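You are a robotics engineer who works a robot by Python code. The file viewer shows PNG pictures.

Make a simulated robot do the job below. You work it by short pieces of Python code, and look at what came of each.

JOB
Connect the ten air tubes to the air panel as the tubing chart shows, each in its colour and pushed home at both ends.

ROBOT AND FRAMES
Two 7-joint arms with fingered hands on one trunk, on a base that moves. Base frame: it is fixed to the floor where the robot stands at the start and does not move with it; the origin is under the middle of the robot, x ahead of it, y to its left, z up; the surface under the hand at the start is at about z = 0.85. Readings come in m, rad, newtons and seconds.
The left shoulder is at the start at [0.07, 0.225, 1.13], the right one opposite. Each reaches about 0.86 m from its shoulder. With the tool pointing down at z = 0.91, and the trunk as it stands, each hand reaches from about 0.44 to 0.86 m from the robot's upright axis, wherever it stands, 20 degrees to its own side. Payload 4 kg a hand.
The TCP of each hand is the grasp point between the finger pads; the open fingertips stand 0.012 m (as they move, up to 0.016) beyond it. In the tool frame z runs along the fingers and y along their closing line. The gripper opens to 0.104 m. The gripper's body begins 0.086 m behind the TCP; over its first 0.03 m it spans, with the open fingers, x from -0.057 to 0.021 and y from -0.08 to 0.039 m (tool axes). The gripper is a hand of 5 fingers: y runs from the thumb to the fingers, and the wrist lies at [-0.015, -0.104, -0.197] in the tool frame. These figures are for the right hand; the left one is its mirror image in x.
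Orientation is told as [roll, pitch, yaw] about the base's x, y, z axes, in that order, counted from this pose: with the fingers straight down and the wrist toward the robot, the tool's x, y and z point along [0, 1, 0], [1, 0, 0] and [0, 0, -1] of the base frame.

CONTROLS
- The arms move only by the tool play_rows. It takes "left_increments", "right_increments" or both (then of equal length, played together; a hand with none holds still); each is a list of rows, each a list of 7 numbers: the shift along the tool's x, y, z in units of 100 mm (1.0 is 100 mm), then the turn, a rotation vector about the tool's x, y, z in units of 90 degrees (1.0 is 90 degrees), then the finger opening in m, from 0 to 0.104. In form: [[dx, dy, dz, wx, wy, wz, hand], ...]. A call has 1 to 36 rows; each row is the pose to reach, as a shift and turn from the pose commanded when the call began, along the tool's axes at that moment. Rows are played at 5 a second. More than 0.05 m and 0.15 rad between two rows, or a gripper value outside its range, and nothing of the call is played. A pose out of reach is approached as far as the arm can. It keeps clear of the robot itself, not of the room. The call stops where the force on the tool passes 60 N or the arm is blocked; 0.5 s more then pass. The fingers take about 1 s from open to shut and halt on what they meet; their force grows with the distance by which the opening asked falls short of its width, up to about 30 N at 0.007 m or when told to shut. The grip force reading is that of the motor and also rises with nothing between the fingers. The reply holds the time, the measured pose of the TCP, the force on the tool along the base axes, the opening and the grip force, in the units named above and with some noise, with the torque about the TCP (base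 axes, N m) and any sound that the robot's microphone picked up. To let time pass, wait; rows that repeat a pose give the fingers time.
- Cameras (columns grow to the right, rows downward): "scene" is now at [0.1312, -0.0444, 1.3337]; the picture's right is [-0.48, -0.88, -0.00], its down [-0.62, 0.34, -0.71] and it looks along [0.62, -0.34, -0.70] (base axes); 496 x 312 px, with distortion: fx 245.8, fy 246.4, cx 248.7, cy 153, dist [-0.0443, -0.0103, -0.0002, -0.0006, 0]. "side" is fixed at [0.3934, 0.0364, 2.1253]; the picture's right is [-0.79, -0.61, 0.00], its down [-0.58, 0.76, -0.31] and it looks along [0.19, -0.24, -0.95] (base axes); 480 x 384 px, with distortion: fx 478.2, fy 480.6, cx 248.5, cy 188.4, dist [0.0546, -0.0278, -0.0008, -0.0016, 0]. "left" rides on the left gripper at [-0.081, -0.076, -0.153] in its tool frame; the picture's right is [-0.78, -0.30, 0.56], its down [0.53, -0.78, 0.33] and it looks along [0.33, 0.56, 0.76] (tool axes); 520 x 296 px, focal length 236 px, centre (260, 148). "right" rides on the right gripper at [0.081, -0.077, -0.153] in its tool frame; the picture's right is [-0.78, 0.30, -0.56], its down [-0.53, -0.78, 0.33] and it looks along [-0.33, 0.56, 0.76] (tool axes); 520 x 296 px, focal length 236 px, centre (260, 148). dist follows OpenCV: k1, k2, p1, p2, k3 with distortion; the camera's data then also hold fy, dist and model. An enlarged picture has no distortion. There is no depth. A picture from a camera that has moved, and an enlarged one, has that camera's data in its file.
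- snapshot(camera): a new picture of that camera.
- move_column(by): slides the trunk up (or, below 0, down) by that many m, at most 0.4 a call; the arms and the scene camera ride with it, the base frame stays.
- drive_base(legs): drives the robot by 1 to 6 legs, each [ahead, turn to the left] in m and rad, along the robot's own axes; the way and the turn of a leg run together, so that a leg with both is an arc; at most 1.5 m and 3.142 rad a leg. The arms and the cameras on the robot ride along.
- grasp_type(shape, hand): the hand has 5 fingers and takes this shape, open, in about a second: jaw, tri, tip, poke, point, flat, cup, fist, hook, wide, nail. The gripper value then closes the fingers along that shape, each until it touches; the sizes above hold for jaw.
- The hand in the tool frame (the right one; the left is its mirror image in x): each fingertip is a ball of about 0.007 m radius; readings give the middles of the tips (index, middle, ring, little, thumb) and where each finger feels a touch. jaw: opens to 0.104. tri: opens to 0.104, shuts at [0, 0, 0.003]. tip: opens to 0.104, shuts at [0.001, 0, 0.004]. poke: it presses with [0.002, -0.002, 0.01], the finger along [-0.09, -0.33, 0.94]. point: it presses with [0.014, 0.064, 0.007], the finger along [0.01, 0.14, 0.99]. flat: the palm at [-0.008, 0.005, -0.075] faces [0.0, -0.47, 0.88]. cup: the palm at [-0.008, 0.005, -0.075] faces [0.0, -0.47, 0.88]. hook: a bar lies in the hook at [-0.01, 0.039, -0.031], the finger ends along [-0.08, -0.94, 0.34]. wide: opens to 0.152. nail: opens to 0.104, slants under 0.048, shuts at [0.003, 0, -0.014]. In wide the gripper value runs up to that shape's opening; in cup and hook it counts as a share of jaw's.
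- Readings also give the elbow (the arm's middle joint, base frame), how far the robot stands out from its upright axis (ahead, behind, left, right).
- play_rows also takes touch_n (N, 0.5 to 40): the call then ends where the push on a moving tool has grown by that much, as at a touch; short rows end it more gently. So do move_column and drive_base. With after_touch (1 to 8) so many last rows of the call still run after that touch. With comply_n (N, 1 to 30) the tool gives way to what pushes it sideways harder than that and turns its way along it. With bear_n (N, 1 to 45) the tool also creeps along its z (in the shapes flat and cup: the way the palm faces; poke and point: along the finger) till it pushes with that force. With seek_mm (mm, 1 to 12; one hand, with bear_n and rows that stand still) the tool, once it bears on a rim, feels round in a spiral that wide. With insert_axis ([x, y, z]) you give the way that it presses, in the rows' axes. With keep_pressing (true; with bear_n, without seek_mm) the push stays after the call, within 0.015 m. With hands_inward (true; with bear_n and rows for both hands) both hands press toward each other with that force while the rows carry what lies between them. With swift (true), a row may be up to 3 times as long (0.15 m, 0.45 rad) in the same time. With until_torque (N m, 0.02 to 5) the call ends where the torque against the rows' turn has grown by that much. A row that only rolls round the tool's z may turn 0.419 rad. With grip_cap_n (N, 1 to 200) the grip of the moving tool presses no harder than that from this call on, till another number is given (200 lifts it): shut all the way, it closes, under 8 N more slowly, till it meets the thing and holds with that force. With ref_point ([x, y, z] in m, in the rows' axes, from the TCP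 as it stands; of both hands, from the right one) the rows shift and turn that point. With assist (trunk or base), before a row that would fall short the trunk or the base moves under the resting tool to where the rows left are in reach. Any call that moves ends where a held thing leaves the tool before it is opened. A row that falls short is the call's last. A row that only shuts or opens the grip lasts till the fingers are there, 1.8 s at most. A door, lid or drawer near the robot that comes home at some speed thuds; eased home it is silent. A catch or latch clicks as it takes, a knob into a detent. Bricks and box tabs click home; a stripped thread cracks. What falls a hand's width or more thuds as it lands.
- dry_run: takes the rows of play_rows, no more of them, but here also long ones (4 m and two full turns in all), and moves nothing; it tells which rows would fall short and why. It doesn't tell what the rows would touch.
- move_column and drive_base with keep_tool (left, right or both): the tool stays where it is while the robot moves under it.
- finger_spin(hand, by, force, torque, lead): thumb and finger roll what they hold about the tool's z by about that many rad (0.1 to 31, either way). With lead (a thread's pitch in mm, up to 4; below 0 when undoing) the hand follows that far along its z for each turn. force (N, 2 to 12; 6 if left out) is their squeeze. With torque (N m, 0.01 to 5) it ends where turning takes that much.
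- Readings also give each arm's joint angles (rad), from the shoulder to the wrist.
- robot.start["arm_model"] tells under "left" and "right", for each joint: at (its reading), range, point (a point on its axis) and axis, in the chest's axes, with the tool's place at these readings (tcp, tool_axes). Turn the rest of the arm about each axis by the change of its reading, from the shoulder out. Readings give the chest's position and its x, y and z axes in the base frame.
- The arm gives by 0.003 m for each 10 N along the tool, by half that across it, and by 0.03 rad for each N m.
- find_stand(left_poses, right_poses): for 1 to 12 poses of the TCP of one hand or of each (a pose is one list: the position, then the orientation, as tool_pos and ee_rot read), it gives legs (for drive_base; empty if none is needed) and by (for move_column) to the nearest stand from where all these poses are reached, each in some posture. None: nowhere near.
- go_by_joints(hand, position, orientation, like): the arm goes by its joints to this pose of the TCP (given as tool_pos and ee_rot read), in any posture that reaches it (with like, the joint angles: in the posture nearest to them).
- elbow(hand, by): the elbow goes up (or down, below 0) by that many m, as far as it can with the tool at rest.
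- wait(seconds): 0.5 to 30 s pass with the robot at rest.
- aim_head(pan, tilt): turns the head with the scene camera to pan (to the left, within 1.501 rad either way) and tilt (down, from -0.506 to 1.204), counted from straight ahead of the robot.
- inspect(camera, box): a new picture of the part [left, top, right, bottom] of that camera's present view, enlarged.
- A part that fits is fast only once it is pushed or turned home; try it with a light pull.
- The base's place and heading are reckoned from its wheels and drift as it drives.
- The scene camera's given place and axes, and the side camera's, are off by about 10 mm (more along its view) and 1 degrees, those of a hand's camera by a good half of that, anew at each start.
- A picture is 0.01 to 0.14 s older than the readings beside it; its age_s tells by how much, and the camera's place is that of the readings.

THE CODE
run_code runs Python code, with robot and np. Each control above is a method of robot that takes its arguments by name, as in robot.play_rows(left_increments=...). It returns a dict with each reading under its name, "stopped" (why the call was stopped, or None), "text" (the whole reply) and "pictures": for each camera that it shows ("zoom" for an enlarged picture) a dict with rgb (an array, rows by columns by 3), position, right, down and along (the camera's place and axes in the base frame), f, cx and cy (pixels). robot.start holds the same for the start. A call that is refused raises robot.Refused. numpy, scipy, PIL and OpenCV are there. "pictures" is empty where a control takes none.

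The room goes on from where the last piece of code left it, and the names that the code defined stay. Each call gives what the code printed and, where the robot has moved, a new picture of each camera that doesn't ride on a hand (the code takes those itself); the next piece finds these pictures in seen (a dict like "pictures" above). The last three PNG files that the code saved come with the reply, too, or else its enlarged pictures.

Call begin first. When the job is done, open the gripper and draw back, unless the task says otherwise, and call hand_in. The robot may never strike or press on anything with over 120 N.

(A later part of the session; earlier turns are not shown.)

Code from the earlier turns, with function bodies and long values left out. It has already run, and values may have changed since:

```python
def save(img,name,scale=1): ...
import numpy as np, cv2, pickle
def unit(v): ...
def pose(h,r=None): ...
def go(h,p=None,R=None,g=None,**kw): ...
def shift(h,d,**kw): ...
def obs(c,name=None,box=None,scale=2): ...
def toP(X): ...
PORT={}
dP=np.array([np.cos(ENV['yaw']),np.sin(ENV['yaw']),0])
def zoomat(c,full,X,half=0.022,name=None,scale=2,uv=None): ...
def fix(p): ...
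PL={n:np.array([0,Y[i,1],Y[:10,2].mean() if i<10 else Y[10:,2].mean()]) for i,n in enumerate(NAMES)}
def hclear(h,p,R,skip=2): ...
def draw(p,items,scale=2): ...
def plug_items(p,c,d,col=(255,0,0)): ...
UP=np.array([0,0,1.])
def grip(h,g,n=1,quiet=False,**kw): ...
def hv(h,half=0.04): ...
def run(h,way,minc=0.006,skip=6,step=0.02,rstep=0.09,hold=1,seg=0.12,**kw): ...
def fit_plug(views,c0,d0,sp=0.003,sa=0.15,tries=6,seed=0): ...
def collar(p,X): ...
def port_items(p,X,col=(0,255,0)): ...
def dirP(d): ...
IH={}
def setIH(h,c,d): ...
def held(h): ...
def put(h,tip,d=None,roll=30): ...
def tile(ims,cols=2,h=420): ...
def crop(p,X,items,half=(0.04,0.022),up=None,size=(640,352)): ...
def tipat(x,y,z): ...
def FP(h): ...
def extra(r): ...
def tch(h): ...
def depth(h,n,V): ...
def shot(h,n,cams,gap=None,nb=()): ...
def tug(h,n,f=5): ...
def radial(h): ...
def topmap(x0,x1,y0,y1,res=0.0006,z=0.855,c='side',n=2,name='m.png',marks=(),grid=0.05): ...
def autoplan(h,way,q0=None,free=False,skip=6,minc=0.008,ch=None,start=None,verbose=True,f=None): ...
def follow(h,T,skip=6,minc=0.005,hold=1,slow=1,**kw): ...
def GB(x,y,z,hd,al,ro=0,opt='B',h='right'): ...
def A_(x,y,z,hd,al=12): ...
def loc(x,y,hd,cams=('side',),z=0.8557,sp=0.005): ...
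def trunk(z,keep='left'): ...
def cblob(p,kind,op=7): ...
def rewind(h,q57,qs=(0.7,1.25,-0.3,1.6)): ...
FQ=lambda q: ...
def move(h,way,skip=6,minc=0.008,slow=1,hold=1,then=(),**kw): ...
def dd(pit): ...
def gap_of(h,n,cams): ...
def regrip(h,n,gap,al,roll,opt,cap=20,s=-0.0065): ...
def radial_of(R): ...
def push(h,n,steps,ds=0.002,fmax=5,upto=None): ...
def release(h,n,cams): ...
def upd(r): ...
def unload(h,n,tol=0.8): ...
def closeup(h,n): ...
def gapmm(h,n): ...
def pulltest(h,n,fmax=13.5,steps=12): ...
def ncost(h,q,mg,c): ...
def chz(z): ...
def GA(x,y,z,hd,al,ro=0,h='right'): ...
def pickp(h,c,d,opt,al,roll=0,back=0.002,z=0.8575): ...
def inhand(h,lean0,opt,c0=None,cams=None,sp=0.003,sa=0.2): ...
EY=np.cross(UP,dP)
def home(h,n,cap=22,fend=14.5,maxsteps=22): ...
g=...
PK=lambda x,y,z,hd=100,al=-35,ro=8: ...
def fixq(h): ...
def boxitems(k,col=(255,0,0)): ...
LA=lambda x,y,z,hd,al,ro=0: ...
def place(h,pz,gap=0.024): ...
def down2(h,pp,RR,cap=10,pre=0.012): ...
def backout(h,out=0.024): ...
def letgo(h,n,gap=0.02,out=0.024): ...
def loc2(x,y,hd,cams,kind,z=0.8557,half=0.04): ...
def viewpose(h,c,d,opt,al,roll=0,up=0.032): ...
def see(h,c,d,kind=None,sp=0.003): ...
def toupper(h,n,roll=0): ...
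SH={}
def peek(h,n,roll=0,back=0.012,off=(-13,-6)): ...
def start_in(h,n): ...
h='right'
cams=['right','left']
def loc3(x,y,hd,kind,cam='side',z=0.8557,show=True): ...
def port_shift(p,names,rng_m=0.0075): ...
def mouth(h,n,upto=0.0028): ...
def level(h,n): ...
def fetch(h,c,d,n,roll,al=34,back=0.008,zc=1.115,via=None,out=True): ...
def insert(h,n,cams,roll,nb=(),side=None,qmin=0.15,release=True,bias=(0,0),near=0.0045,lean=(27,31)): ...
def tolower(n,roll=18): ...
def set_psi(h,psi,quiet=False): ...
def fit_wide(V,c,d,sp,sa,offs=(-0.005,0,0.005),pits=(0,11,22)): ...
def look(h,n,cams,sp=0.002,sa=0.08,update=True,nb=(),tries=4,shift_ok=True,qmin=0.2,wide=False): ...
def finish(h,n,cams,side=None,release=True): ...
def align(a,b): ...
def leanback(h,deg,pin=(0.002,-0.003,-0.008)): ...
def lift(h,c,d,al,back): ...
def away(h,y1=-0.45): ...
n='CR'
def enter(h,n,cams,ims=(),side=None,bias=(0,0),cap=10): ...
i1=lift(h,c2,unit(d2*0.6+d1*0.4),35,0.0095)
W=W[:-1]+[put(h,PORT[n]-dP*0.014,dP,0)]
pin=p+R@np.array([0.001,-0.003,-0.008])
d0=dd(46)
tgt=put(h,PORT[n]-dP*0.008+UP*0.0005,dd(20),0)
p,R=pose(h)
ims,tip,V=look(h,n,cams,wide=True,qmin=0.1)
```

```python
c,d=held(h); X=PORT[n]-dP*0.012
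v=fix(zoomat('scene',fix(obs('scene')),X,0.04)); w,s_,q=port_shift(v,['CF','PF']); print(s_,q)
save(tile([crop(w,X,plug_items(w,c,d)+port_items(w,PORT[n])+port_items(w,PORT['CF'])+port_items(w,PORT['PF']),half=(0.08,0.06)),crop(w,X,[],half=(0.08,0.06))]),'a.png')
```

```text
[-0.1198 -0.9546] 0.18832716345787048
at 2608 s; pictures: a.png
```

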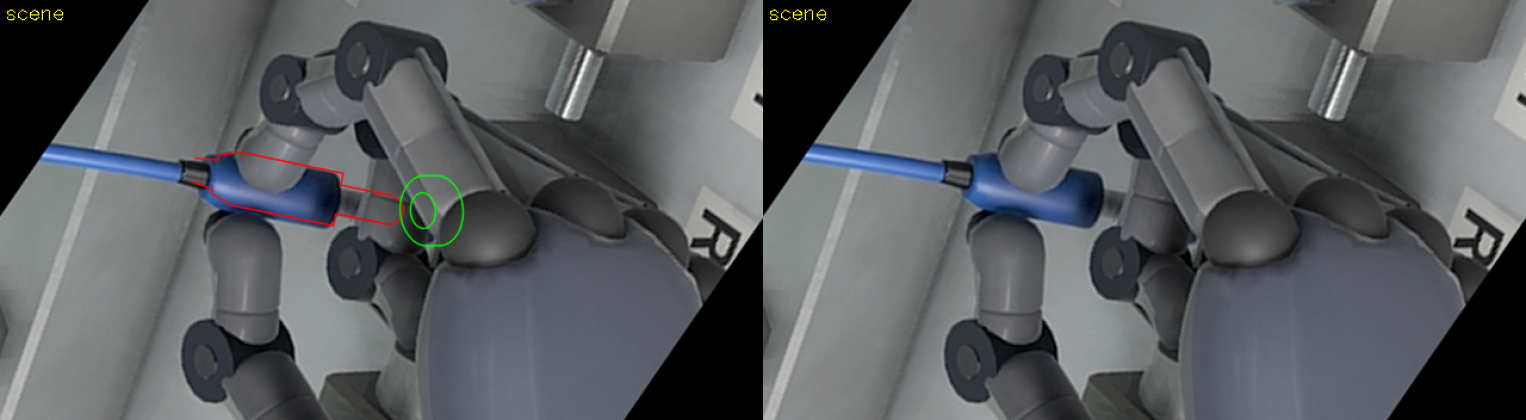

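```python
c,d=held(h); IH[h]=(IH[h][0]-IH[h][1]*0.0005,IH[h][1]); c,d=held(h)
shift(h,PORT[n]-dP*0.002+UP*0.0009-(c+d*0.029),step=0.004,hold=2,quiet=True)
out=[]
for i in range(6):
    shift(h,dP*0.0013,step=0.003,hold=2,quiet=True); F=FP(h); c,d=held(h); x=(toP(c+d*0.029)[0]-PL[n])[0]; out.append('%.1f:%.1f'%(x*1000,-F[0]))
    if -F[0]>1.3 or x>0.0045: break
print(out,F.round(1))
ims,tip,V=look(h,n,cams,sp=0.0015,sa=0.06,update=False)
save(tile(ims),'a.png')
```

```text
['-1.9:-0.2', '-0.5:0.0', '0.6:0.0', '2.6:0.1', '5.9:0.6'] [-0.6 -0.1 -0.1]
    right shift [-7.4 -7.4] q 0.05  left shift [-0.6 -0.4] q 0.29 
   tip-port mm [ 5.1  0.6 -0.1] yaw,pitch [ 3.2 23. ] score [0.52, 0.519]
at 2612 s; pictures: scene, side, a.png
```

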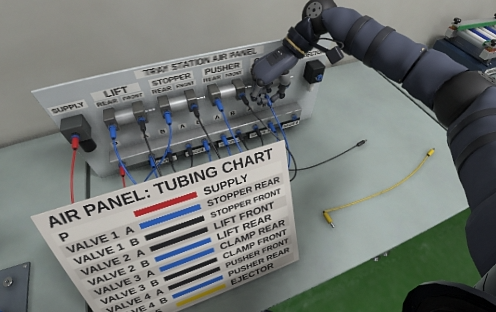

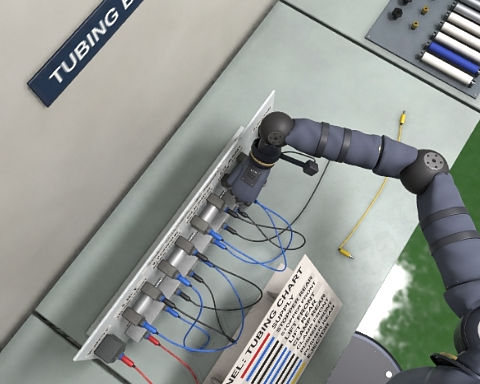

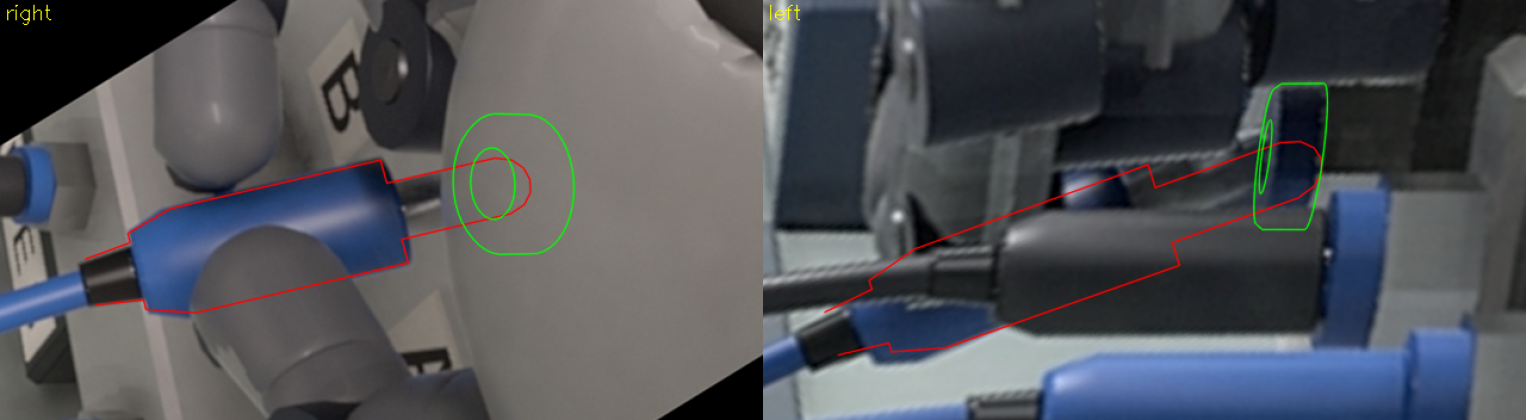

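```python
d0=dd(27); setIH(h,PORT[n]+dP*0.002+UP*0.001-d0*0.029,d0)
ims,tip,V=look(h,n,cams,sp=0.001,sa=0.04,update=True)
raw=[cv2.convertScaleAbs(crop(v,PORT[n]-dP*0.012,[],half=(0.05,0.028)),alpha=1.8) for v in V]
save(tile(ims+raw),'a.png'); print(FP(h).round(1))
```

```text
in hand [-0.0008 -0.0036 -0.0089] [-0.9087  0.018  -0.417 ] lean -24.6
    right shift [-7.4 -7.4] q 0.05  left shift [-0.7 -0.6] q 0.27 
   tip-port mm [ 1.1 -2.   5.9] yaw,pitch [-1.3 35.5] score [0.507, 0.507]
   in hand [-0.0022 -0.0051 -0.0101] [-0.8374 -0.0009 -0.5467] lean -33.1
[-0.6 -0.1 -0.1]
at 2612 s; pictures: a.png
```

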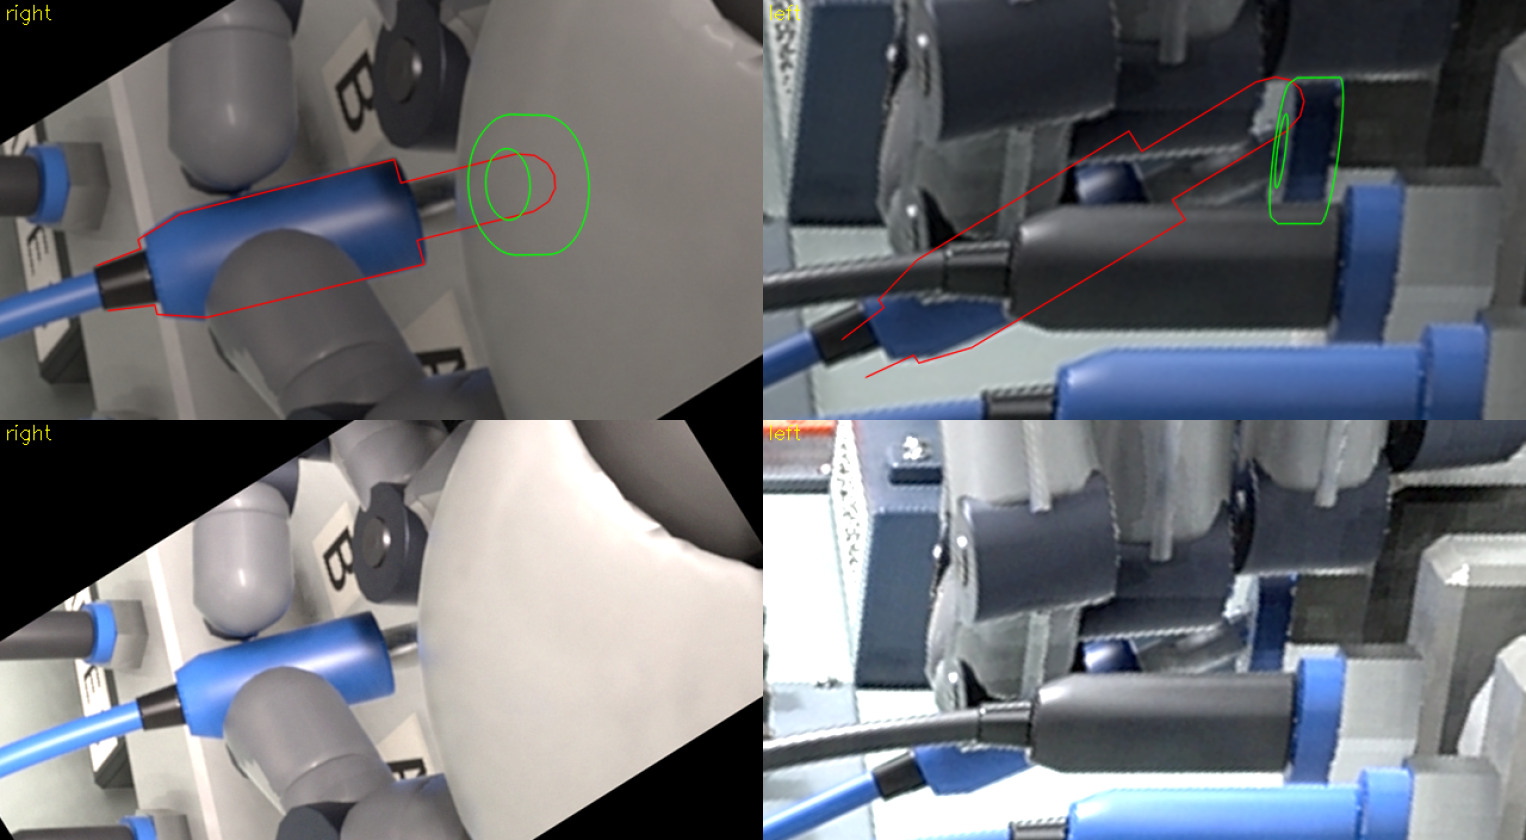

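```python
def unbend(h,th0,th1,L=0.034,F0=1.4,step=4.0):
    th=th0; out=[]; F=FP(h)
    while th>th1+1e-6:
        t2=max(th1,th-step); a,b=np.radians(th),np.radians(t2)
        dx=-L*(np.cos(b)-np.cos(a))+float(np.clip((F0+F[0])*0.0007,-0.0006,0.001))
        shift(h,UP*L*(np.sin(a)-np.sin(b))+dP*dx,step=0.003,hold=2,quiet=True); F=FP(h); out.append('%d: %.1f %s'%(t2,dx*1000,F.round(1))); th=t2
    print('   '+' | '.join(out))
shift(h,dP*0.0007,step=0.003,hold=2,quiet=True); print(FP(h).round(1))
unbend(h,25,13)
d0=dd(13); setIH(h,PORT[n]+dP*0.004+UP*0.0005-d0*0.029,d0)
ims,tip,V=look(h,n,cams,sp=0.001,sa=0.04,update=False)
raw=[cv2.convertScaleAbs(crop(v,PORT[n]-dP*0.012,[],half=(0.05,0.028)),alpha=1.8) for v in V]
save(tile(ims+raw),'a.png')
```

```text
[-0.3  0.8 -0.6]
   21: -0.1 [ 0.2  0.5 -0.2] | 17: 0.2 [-0.3  0.3 -0.2] | 13: 0.1 [-0.1 -0.2 -0.1]
   in hand [-0.0016 -0.003  -0.0074] [-0.9825  0.0163 -0.1857] lean -10.7
    right shift [-6.6 -5.1] q 0.05  left shift [-0.8 -0.9] q 0.30 
   tip-port mm [ 0.9 -2.1  7. ] yaw,pitch [-1.2 21.2] score [0.528, 0.468]
at 2616 s; pictures: scene, side, a.png
```

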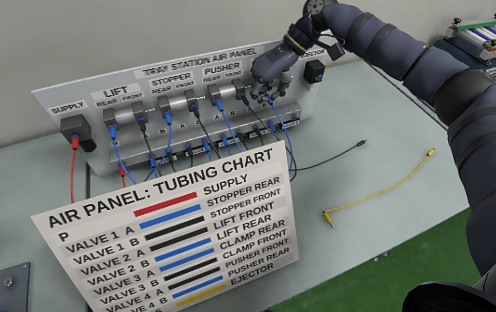

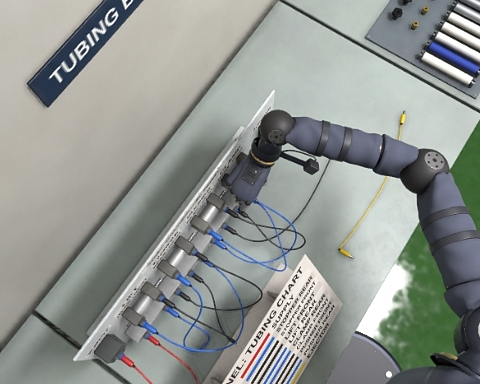

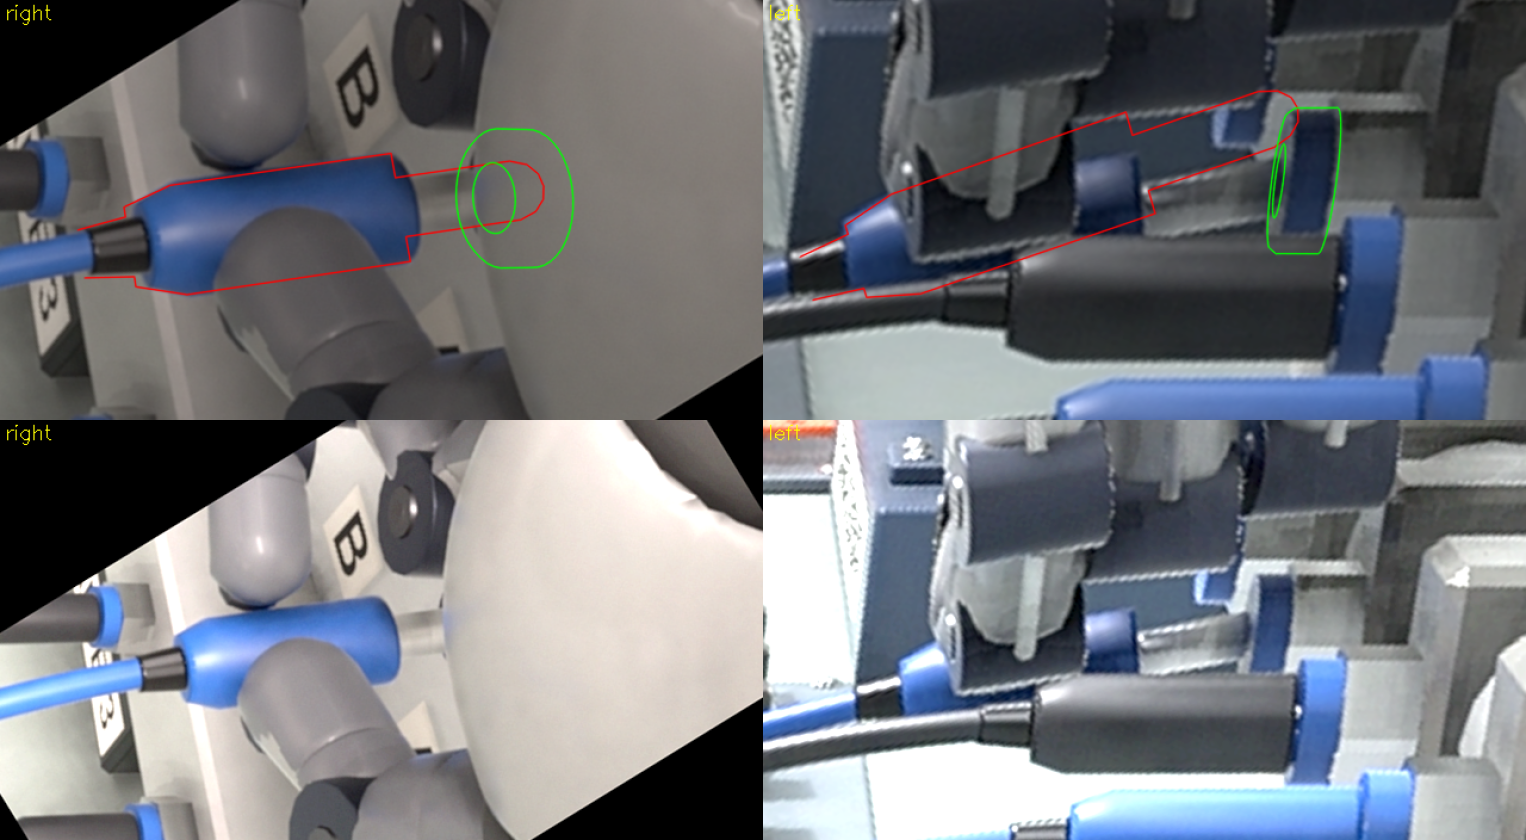

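```python
unbend(h,12,0)
setIH(h,PORT[n]+dP*0.0055-dP*0.029,dP)
p,R=pose(h); print(hclear(h,p,R,2),hclear(h,p+dP*0.006,R,2))
ims,tip,V=look(h,n,cams,sp=0.001,sa=0.03,update=False)
raw=[cv2.convertScaleAbs(crop(v,PORT[n]-dP*0.012,[],half=(0.05,0.028)),alpha=1.8) for v in V]
save(tile(ims+raw),'a.png')
```

```text
8: 0.5 [-1.2  0.1 -0.3] | 4: -0.1 [-0.7 -0.2 -0.4] | 0: 0.4 [-1.1 -0.5 -0.3]
   in hand [-0.0013 -0.0034 -0.0057] [-0.9989  0.0182  0.0421] lean 2.4
(0.012, 'upper', 12) (0.01, 'upper', 12)
    right shift [-3.2 -5.1] q 0.20  left shift [-0.7 -1. ] q 0.32 
   tip-port mm [5.2 0.1 0.1] yaw,pitch [ 0.1 -0.4] score [0.522, 0.522]
at 2618 s; pictures: scene, side, a.png
```

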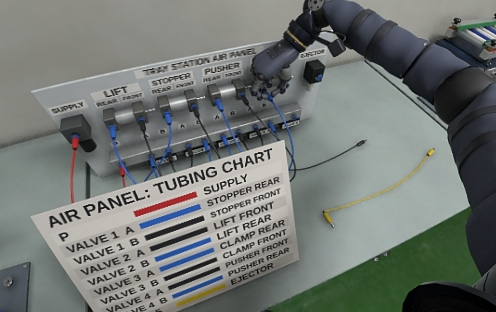

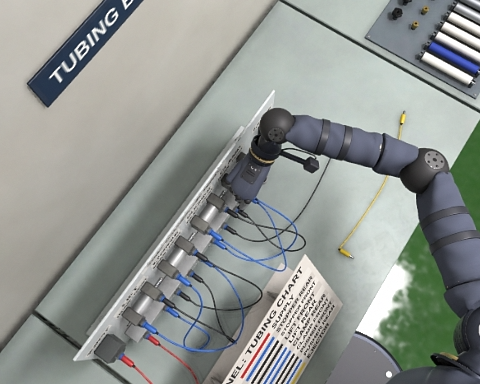

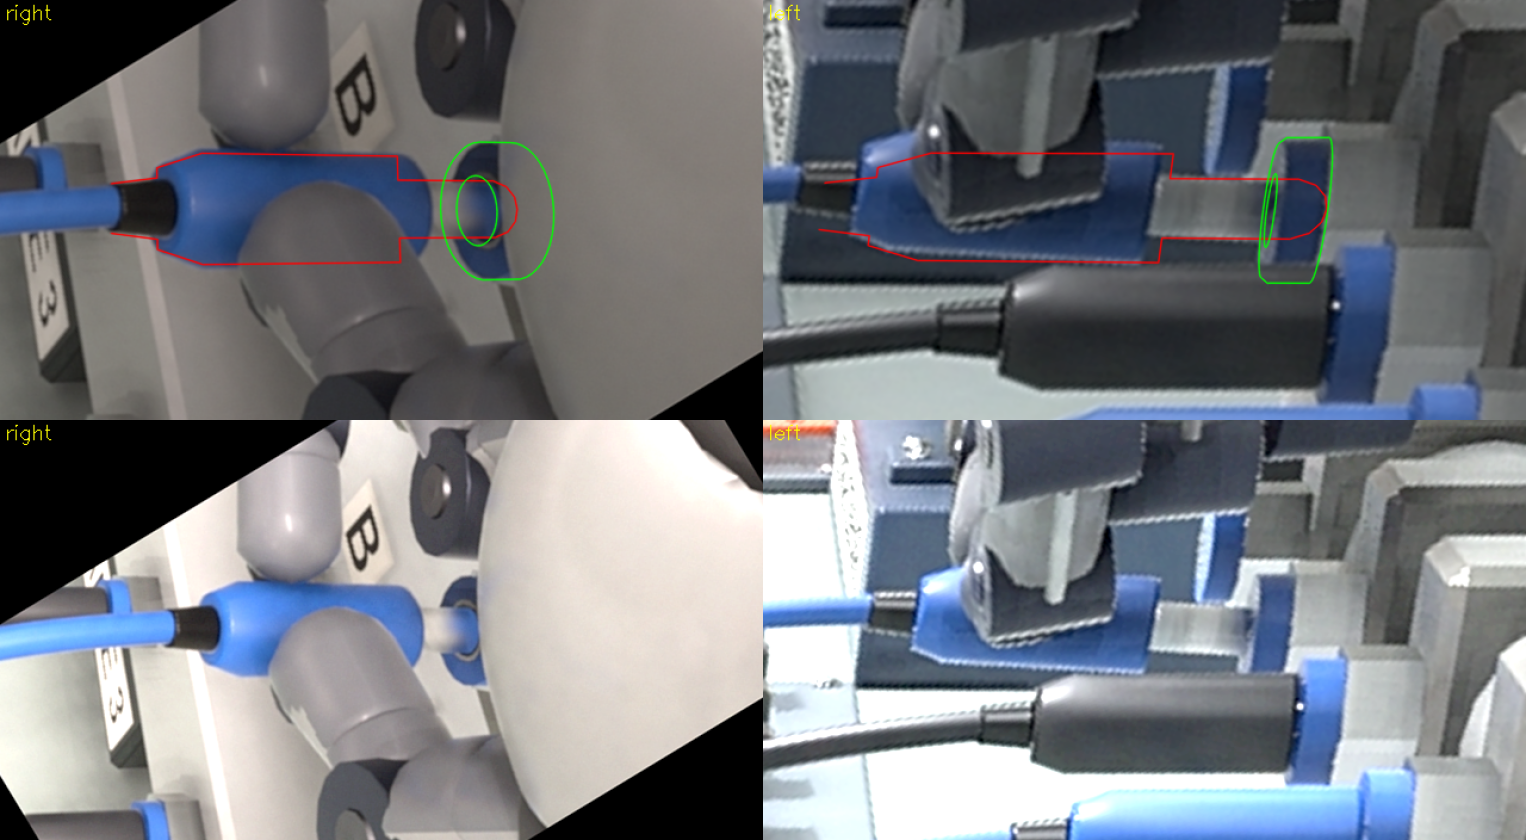

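```python
shift(h,-UP*0.0013,step=0.002,hold=1,quiet=True); setIH(h,PORT[n]+dP*0.0045-dP*0.029,dP)
s=push(h,n,4,0.0016,fmax=4.5,upto=0.009)
g,i1=gap_of(h,n,['left']); print('stem showing',g)
save(tile(i1+shot(h,n,[h])),'a.png')
```

```text
in hand [-0.0014 -0.0028 -0.0072] [-0.9989  0.0182  0.0421] lean 2.4
t=2620.7 right p=[ 0.591  -0.2215  1.0555] e=[-0.042 -0.007  1.621] F=[0.7 0.4 1.6] gap=0.0 gf=4.5
   stopped in row 3 (right hand): the held thing left the tool; the commanded pose is now the measured one
Traceback (most recent call last):
  File "code305", line 2, in <module>
    s=push(h,n,4,0.0016,fmax=4.5,upto=0.009)
  File "code31", line 6, in path
    if r['stopped'] and not ok and 'touch_n' not in kw: raise Halt(r['stopped'])
                                                        ^^^^^^^^^^^^^^^^^^^^^^^^
Halt: stopped in row 3 (right hand): the held thing left the tool; the commanded pose is now the measured one
at 2621 s; pictures: scene, side
```

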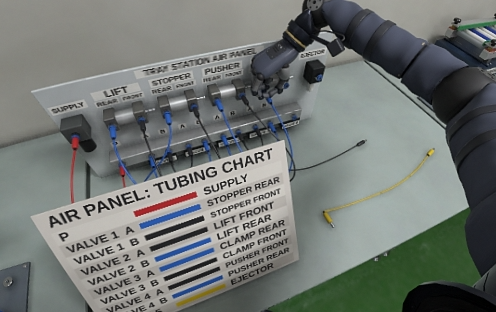

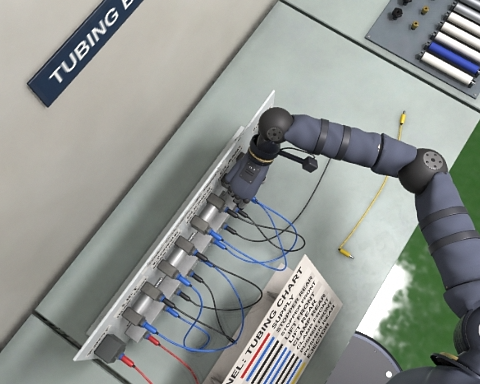

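```python
d0=dd(8); setIH(h,PORT[n]+dP*0.0045-d0*0.029,d0)
ims,tip,V=look(h,n,cams,sp=0.001,sa=0.04,update=False)
raw=[cv2.convertScaleAbs(crop(v,PORT[n]-dP*0.012,[],half=(0.05,0.028)),alpha=1.8) for v in V]
save(tile(ims+raw),'a.png')
```

```text
in hand [ 0.0027 -0.0029 -0.0023] [-0.9951  0.019  -0.0973] lean -5.6
    right shift [-3.8 -5.3] q 0.17  left shift [-0.5 -0.9] q 0.32 
   tip-port mm [ 1.9 -0.3  6. ] yaw,pitch [ 0.9 17.2] score [0.496, 0.493]
at 2621 s; pictures: a.png
```

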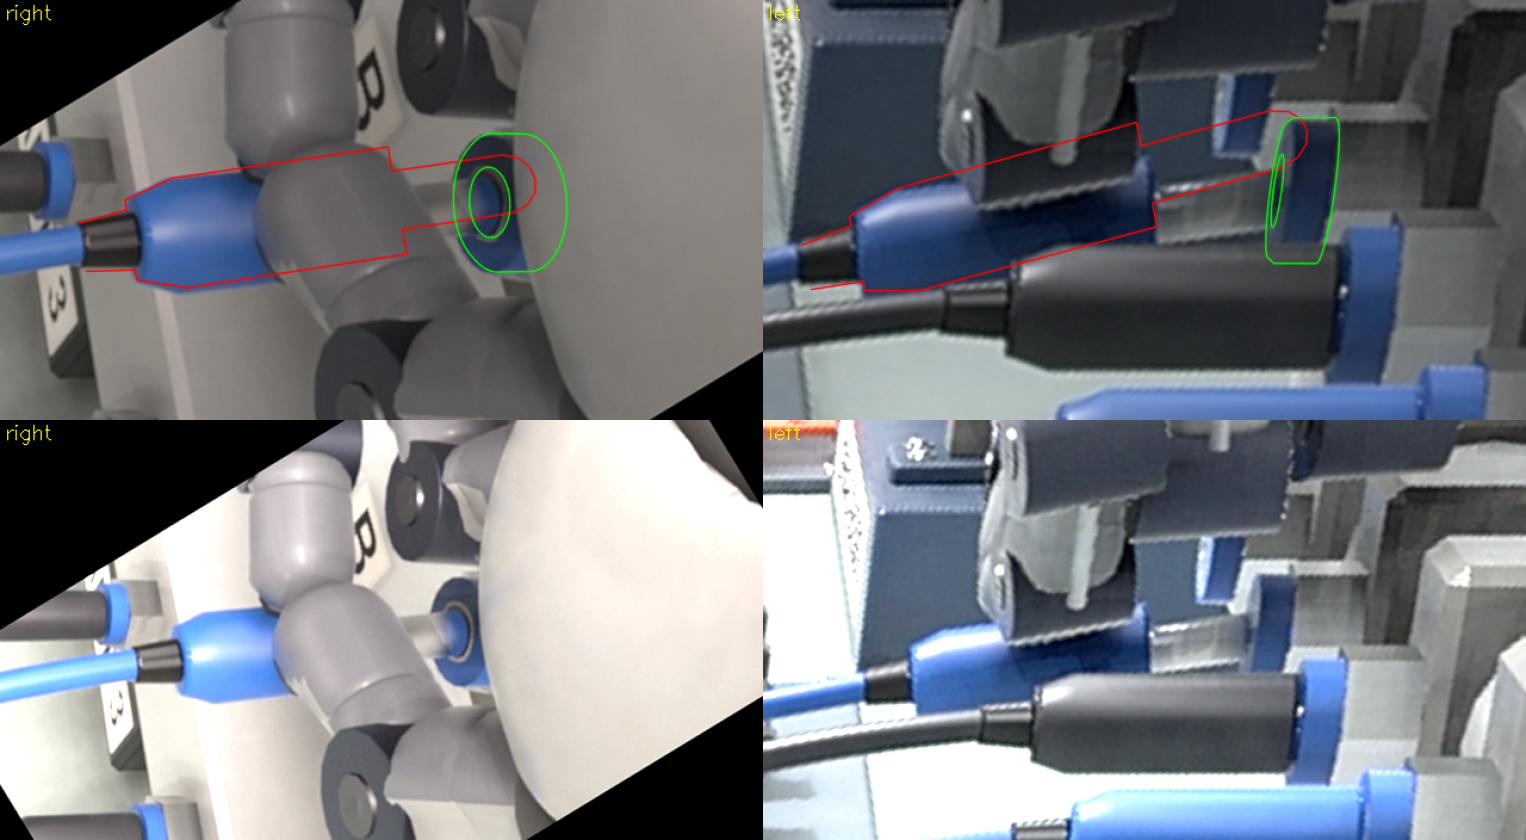

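```python
IH[h]=(np.array([-0.0008,-0.003,-0.0114]),unit([-0.94,-0.05,0.34])); d0=dd(8.5)
tg=put(h,PORT[n]+dP*0.0047+UP*0.0003,d0,0); print(hclear(h,*tg,2))
grip(h,0.022,n=3,quiet=True,grip_cap_n=7)
run(h,[(tg[0]+UP*0.006,tg[1]),tg],skip=2,step=0.006,rstep=0.12,minc=0.001,hold=2)
SH['right']=np.array([-0.3,-3.3])
i0=shot(h,n,[h])
r=grip(h,0.0,n=8,grip_cap_n=7); print(FP(h).round(1))
ims,tip,V=look(h,n,cams,sp=0.001,sa=0.03,qmin=0.15,update=False)
save(tile(i0+ims),'a.png')
```

```text
(0.01, 'plugPF', 4)
t=2624.4 right p=[ 0.5935 -0.223   1.0478] e=[-0.496  0.008  1.695] F=[ 0.3 -0.3 -0.6] gap=0.0214 gf=0.0
   q [ 1.145  0.972 -1.126  1.616  1.789 -1.007 -1.398] psi 103 (0.01, 'plugPF', 4)
t=2627.2 right p=[ 0.5934 -0.2224  1.0471] e=[-0.496  0.008  1.695] F=[-1.   1.  -0.2] gap=0.0058 gf=7.0
   right_touch: [[0.0012, 0.0048, -0.0102], -, -, -, [0.0035, -0.0071, -0.0121]]
[-0.2  0.7  0. ]
    right shift [-0.5 -3.2] q 0.15  left shift [-0.6 -0.8] q 0.34 
   tip-port mm [ 5.3 -0.1  0. ] yaw,pitch [1.9 8.7] score [0.579, 0.576]
at 2627 s; pictures: scene, side, a.png
```

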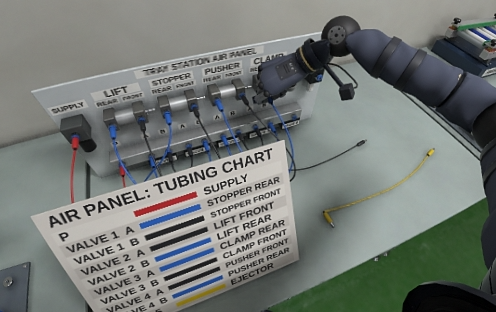

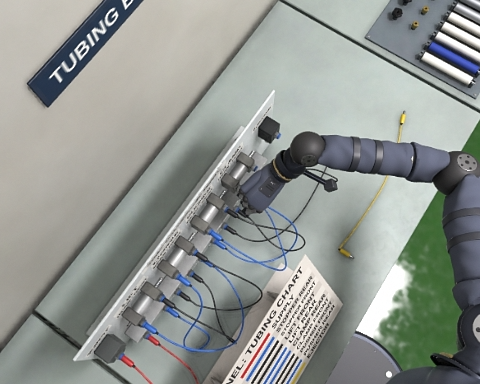

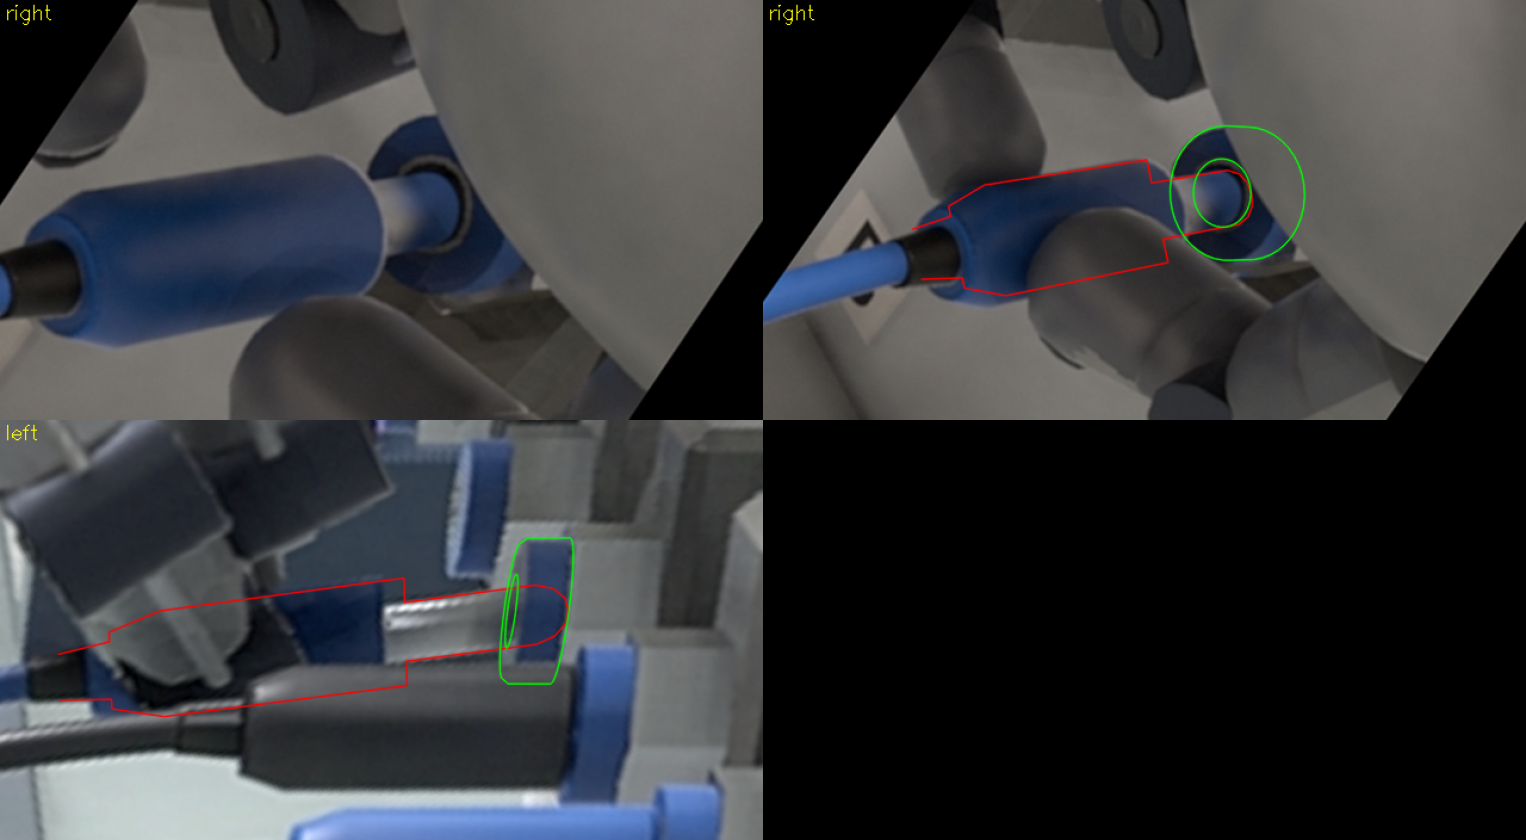

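```python
d0=dd(8.7); setIH(h,PORT[n]+dP*0.0036+UP*0.0002-d0*0.029,d0)
def swing(h,n):
    p,R=pose(h); c,d=held(h); X=c+d*0.027; Q=align(d,dP); R1=Q@R; p1=X+Q@(p-X)+dP*0.0008; print(hclear(h,p1+dP*0.013,R1,2))
    go(h,p1,R1,step=0.002,rstep=0.04,hold=2,quiet=True); print(FP(h).round(1))
swing(h,n)
s=push(h,n,4,0.0018,fmax=5.0,upto=0.008)
ims,tip,V=look(h,n,cams,sp=0.001,sa=0.03,qmin=0.15,update=False)
save(tile(ims),'a.png')
```

```text
in hand [ 0.0005 -0.0016 -0.0121] [-0.9398 -0.0564  0.3371] lean 19.7
(0.007, 'uports', 3)
[-0.2  0.  -0.2]
   push (mm:N) 4.9:2.7 | 6.7:3.7 | 8.9:3.6  F [-3.6  0.5  0.1] gf 7.5 gap 0.0059
    right shift [-0.3 -3.3] q 0.23  left shift [-0.8 -1. ] q 0.33 
   tip-port mm [ 7.6  0.4 -0.6] yaw,pitch [2.4 0.4] score [0.43, 0.36]
at 2631 s; pictures: scene, side, a.png
```

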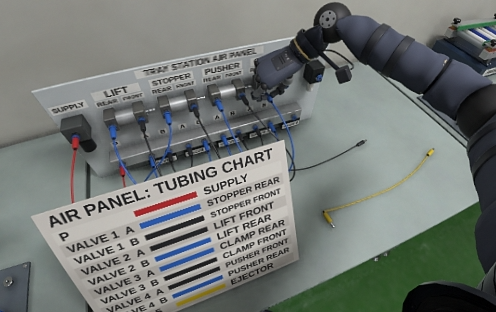

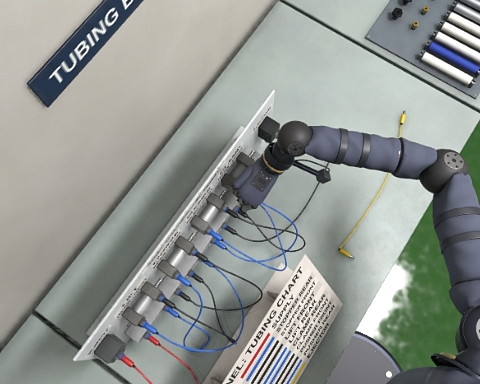

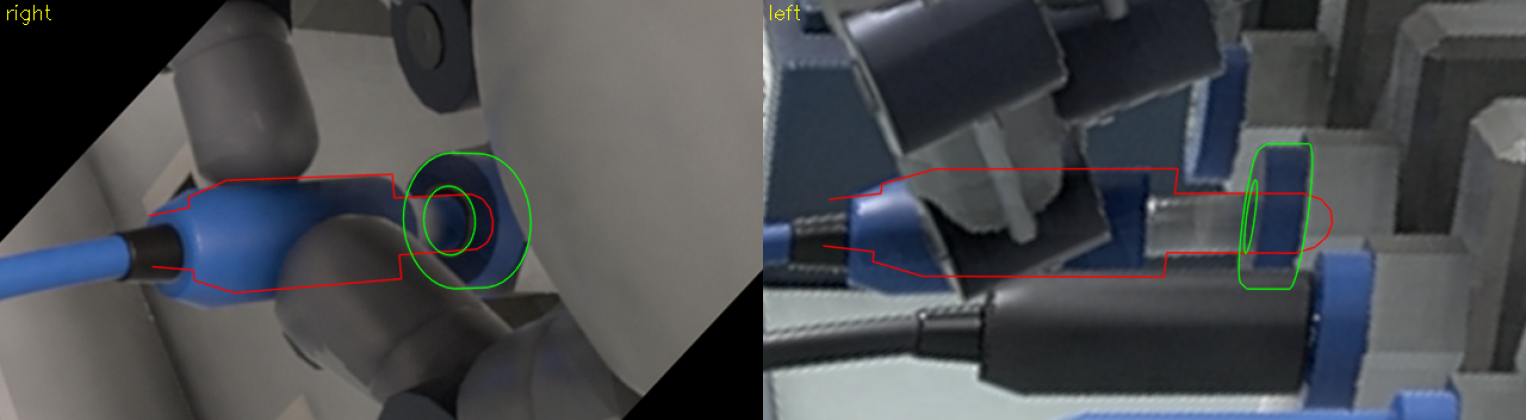

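```python
shift(h,UP*0.0012,step=0.002,hold=1,quiet=True); setIH(h,PORT[n]+dP*0.006-dP*0.029,dP)
grip(h,0.0,n=4,grip_cap_n=13,quiet=True); s=push(h,n,3,0.0015,fmax=5.5,upto=0.009)
shift(h,-dP*0.0012,step=0.002,hold=1,quiet=True)
g,i0=gap_of(h,n,['left']); print('stem showing',g)
grip(h,0.02,n=4,quiet=True,grip_cap_n=7)
IH[h]=(np.array([-0.0015,-0.0025,-0.0108]),unit([-0.91,-0.05,0.41]))
tg=put(h,PORT[n]+dP*(0.016-min(max(g,0.006),0.01)),dP,0); go(h,*tg,step=0.003,rstep=0.06,hold=2,quiet=True)
grip(h,0.0,n=7,grip_cap_n=7,quiet=True); r=grip(h,0.0,n=3,grip_cap_n=13); print(FP(h).round(1))
ims,tip,V=look(h,n,cams,sp=0.001,sa=0.03,qmin=0.15,update=False)
save(tile(i0+ims),'a.png')
```

```text
in hand [ 0.0041 -0.0026 -0.0116] [-0.94   -0.0568  0.3366] lean 19.7
   push (mm:N) 6.2:4.0 | 6.9:5.5  F [-5.5  0.4  0.4] gf 13.3 gap 0.0049
stem showing 0.009000000000000001
t=2641.4 right p=[ 0.5945 -0.2216  1.0519] e=[-0.424  0.002  1.686] F=[0.2 1.9 1.5] gap=0.0047 gf=12.6
   right_touch: [[-0.0003, 0.0028, -0.0081], -, -, -, [-0.0012, -0.008, -0.0079]]
[0.8 1.2 1.1]
    right shift [-0.5 -2.3] q 0.27  left shift [-0.3 -3.1] q 0.33 
   tip-port mm [ 7.8 -0.9 -0.2] yaw,pitch [1.9 2.3] score [0.472, 0.472]
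at 2641 s; pictures: scene, side, a.png
```

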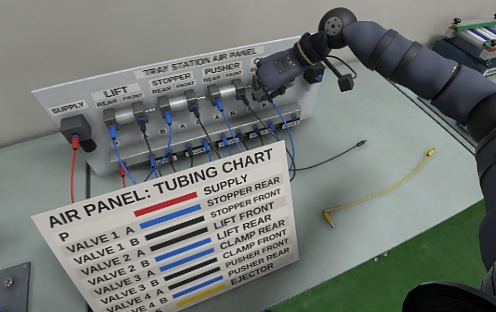

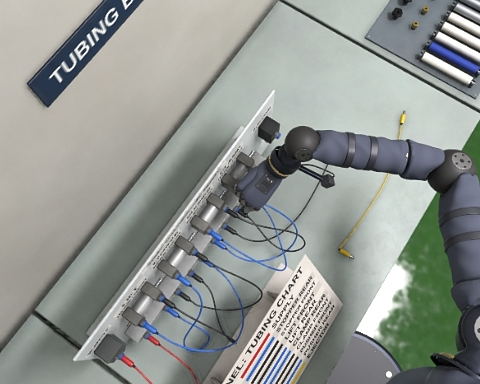

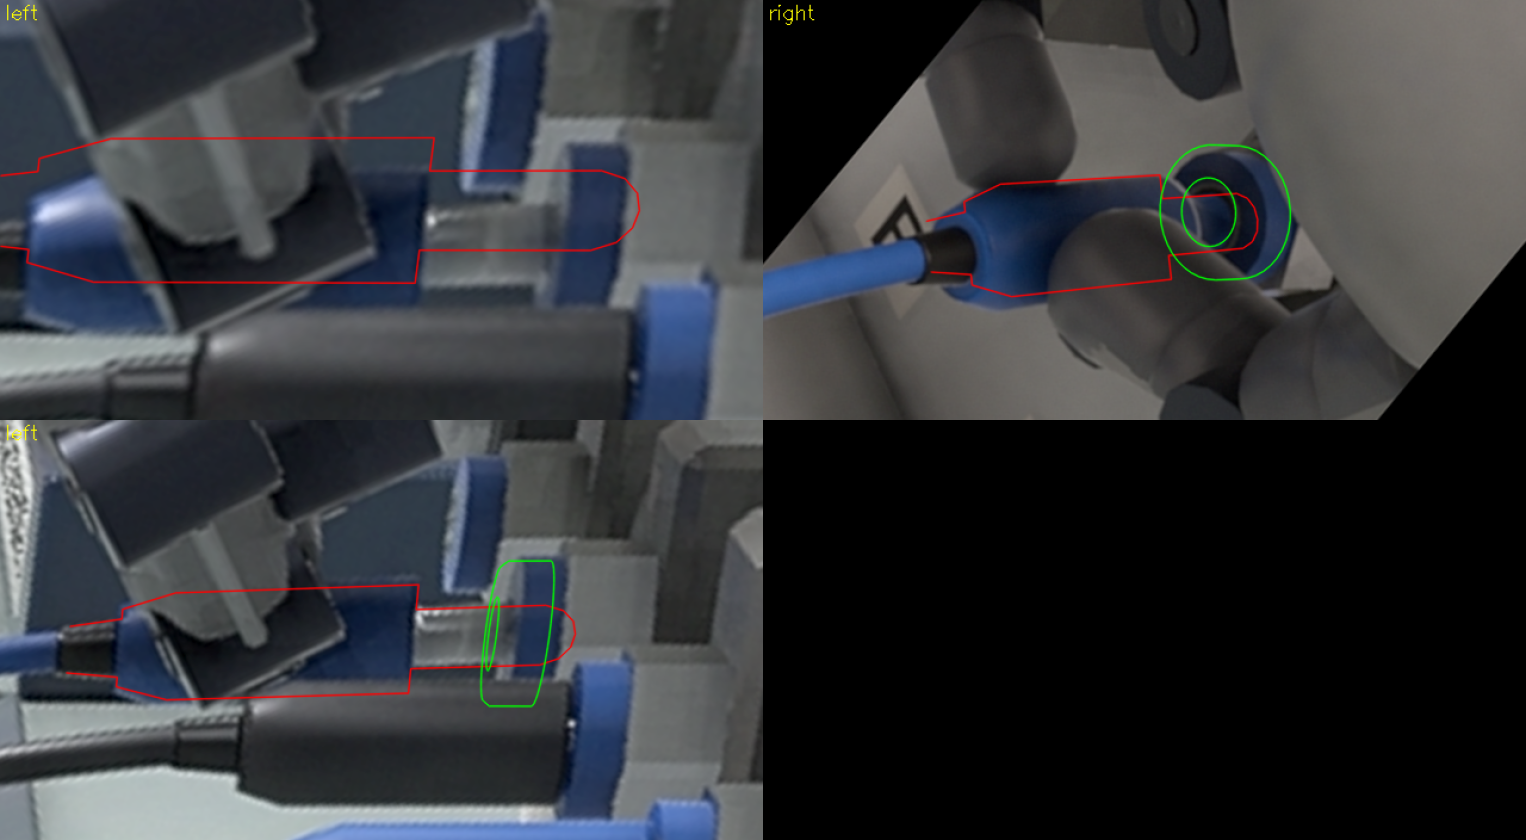

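```python
grip(h,0.02,n=4,quiet=True,grip_cap_n=7)
shift(h,-UP*0.0022+EY*0.0005,step=0.002,hold=2,quiet=True)
grip(h,0.0,n=7,grip_cap_n=7,quiet=True); r=grip(h,0.0,n=3,grip_cap_n=13); print(FP(h).round(1))
setIH(h,PORT[n]+dP*0.007-dP*0.029,dP)
SH.clear(); s=finish(h,n,cams)
if s:
    away(h); topmap(-0.43,0.1,-0.7,0.1,name='b.png')
```

```text
t=2647.4 right p=[ 0.5961 -0.2215  1.0498] e=[-0.424  0.002  1.686] F=[1.2 0.1 1.9] gap=0.0047 gf=12.8
   right_touch: [[0.004, 0.0036, -0.0108], -, -, -, [0.0011, -0.0071, -0.01]]
[0.2 1.4 0.7]
   in hand [ 0.0005 -0.0023 -0.0133] [-0.9104 -0.0468  0.411 ] lean 24.3
   ** 2658.1 heard: snap
   home (mm:N) 6.1:5.4 | 6.6:6.2 | 7.7:6.5 | 8.0:8.1 | 10.1:10.7 | 10.0:13.1 | 10.9:13.9 | 14.1:12.6 | 14.3:14.1 | 18.6:11.8* | 18.8:14.8*  F [-14.8   0.6   0.6] gf 21.9 gap 0.0047
   unloaded [-0.9 -1.   2.1]
t=2666.2 right p=[ 0.5931 -0.2212  1.0765] e=[-0.425  0.002  1.685] F=[ 0.4 -1.  -0.1] gap=0.0205 gf=0.1
   q [ 1.222  0.944 -1.119  1.578  1.822 -1.122 -1.33 ] psi 105 (0.025, 'plugPF', 2)
   SNAP ['1A', '1B', '2A', '2B', '3A', '3B', '4A', '4B', 'CR', 'LF', 'LR', 'P', 'PF', 'PR', 'SF', 'SR', 'SUP']
   plan 20 rows cost 1.3 min margin 0.39 min arm clear 0.147 psi [97, 82, 82, 82, 82, 82, 82, 82, 82, 82] 
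     q0 [ 1.36  0.97 -1.33  1.57  1.92 -1.03 -1.36] q1 [ 1.65  1.22 -1.77  0.79  2.36 -0.95 -1.81]
t=2674.9 right p=[ 0.6113 -0.647   1.0901] e=[-0.564  0.     0.944] F=[ 0.1 -0.6  0. ] gap=0.0206 gf=0.1
   q [ 1.76  1.21 -1.99  0.79  2.49 -0.92 -1.86] psi 76 (0.161, 'plate', 4)
at 2675 s; pictures: scene, side, a.png, b.png
```

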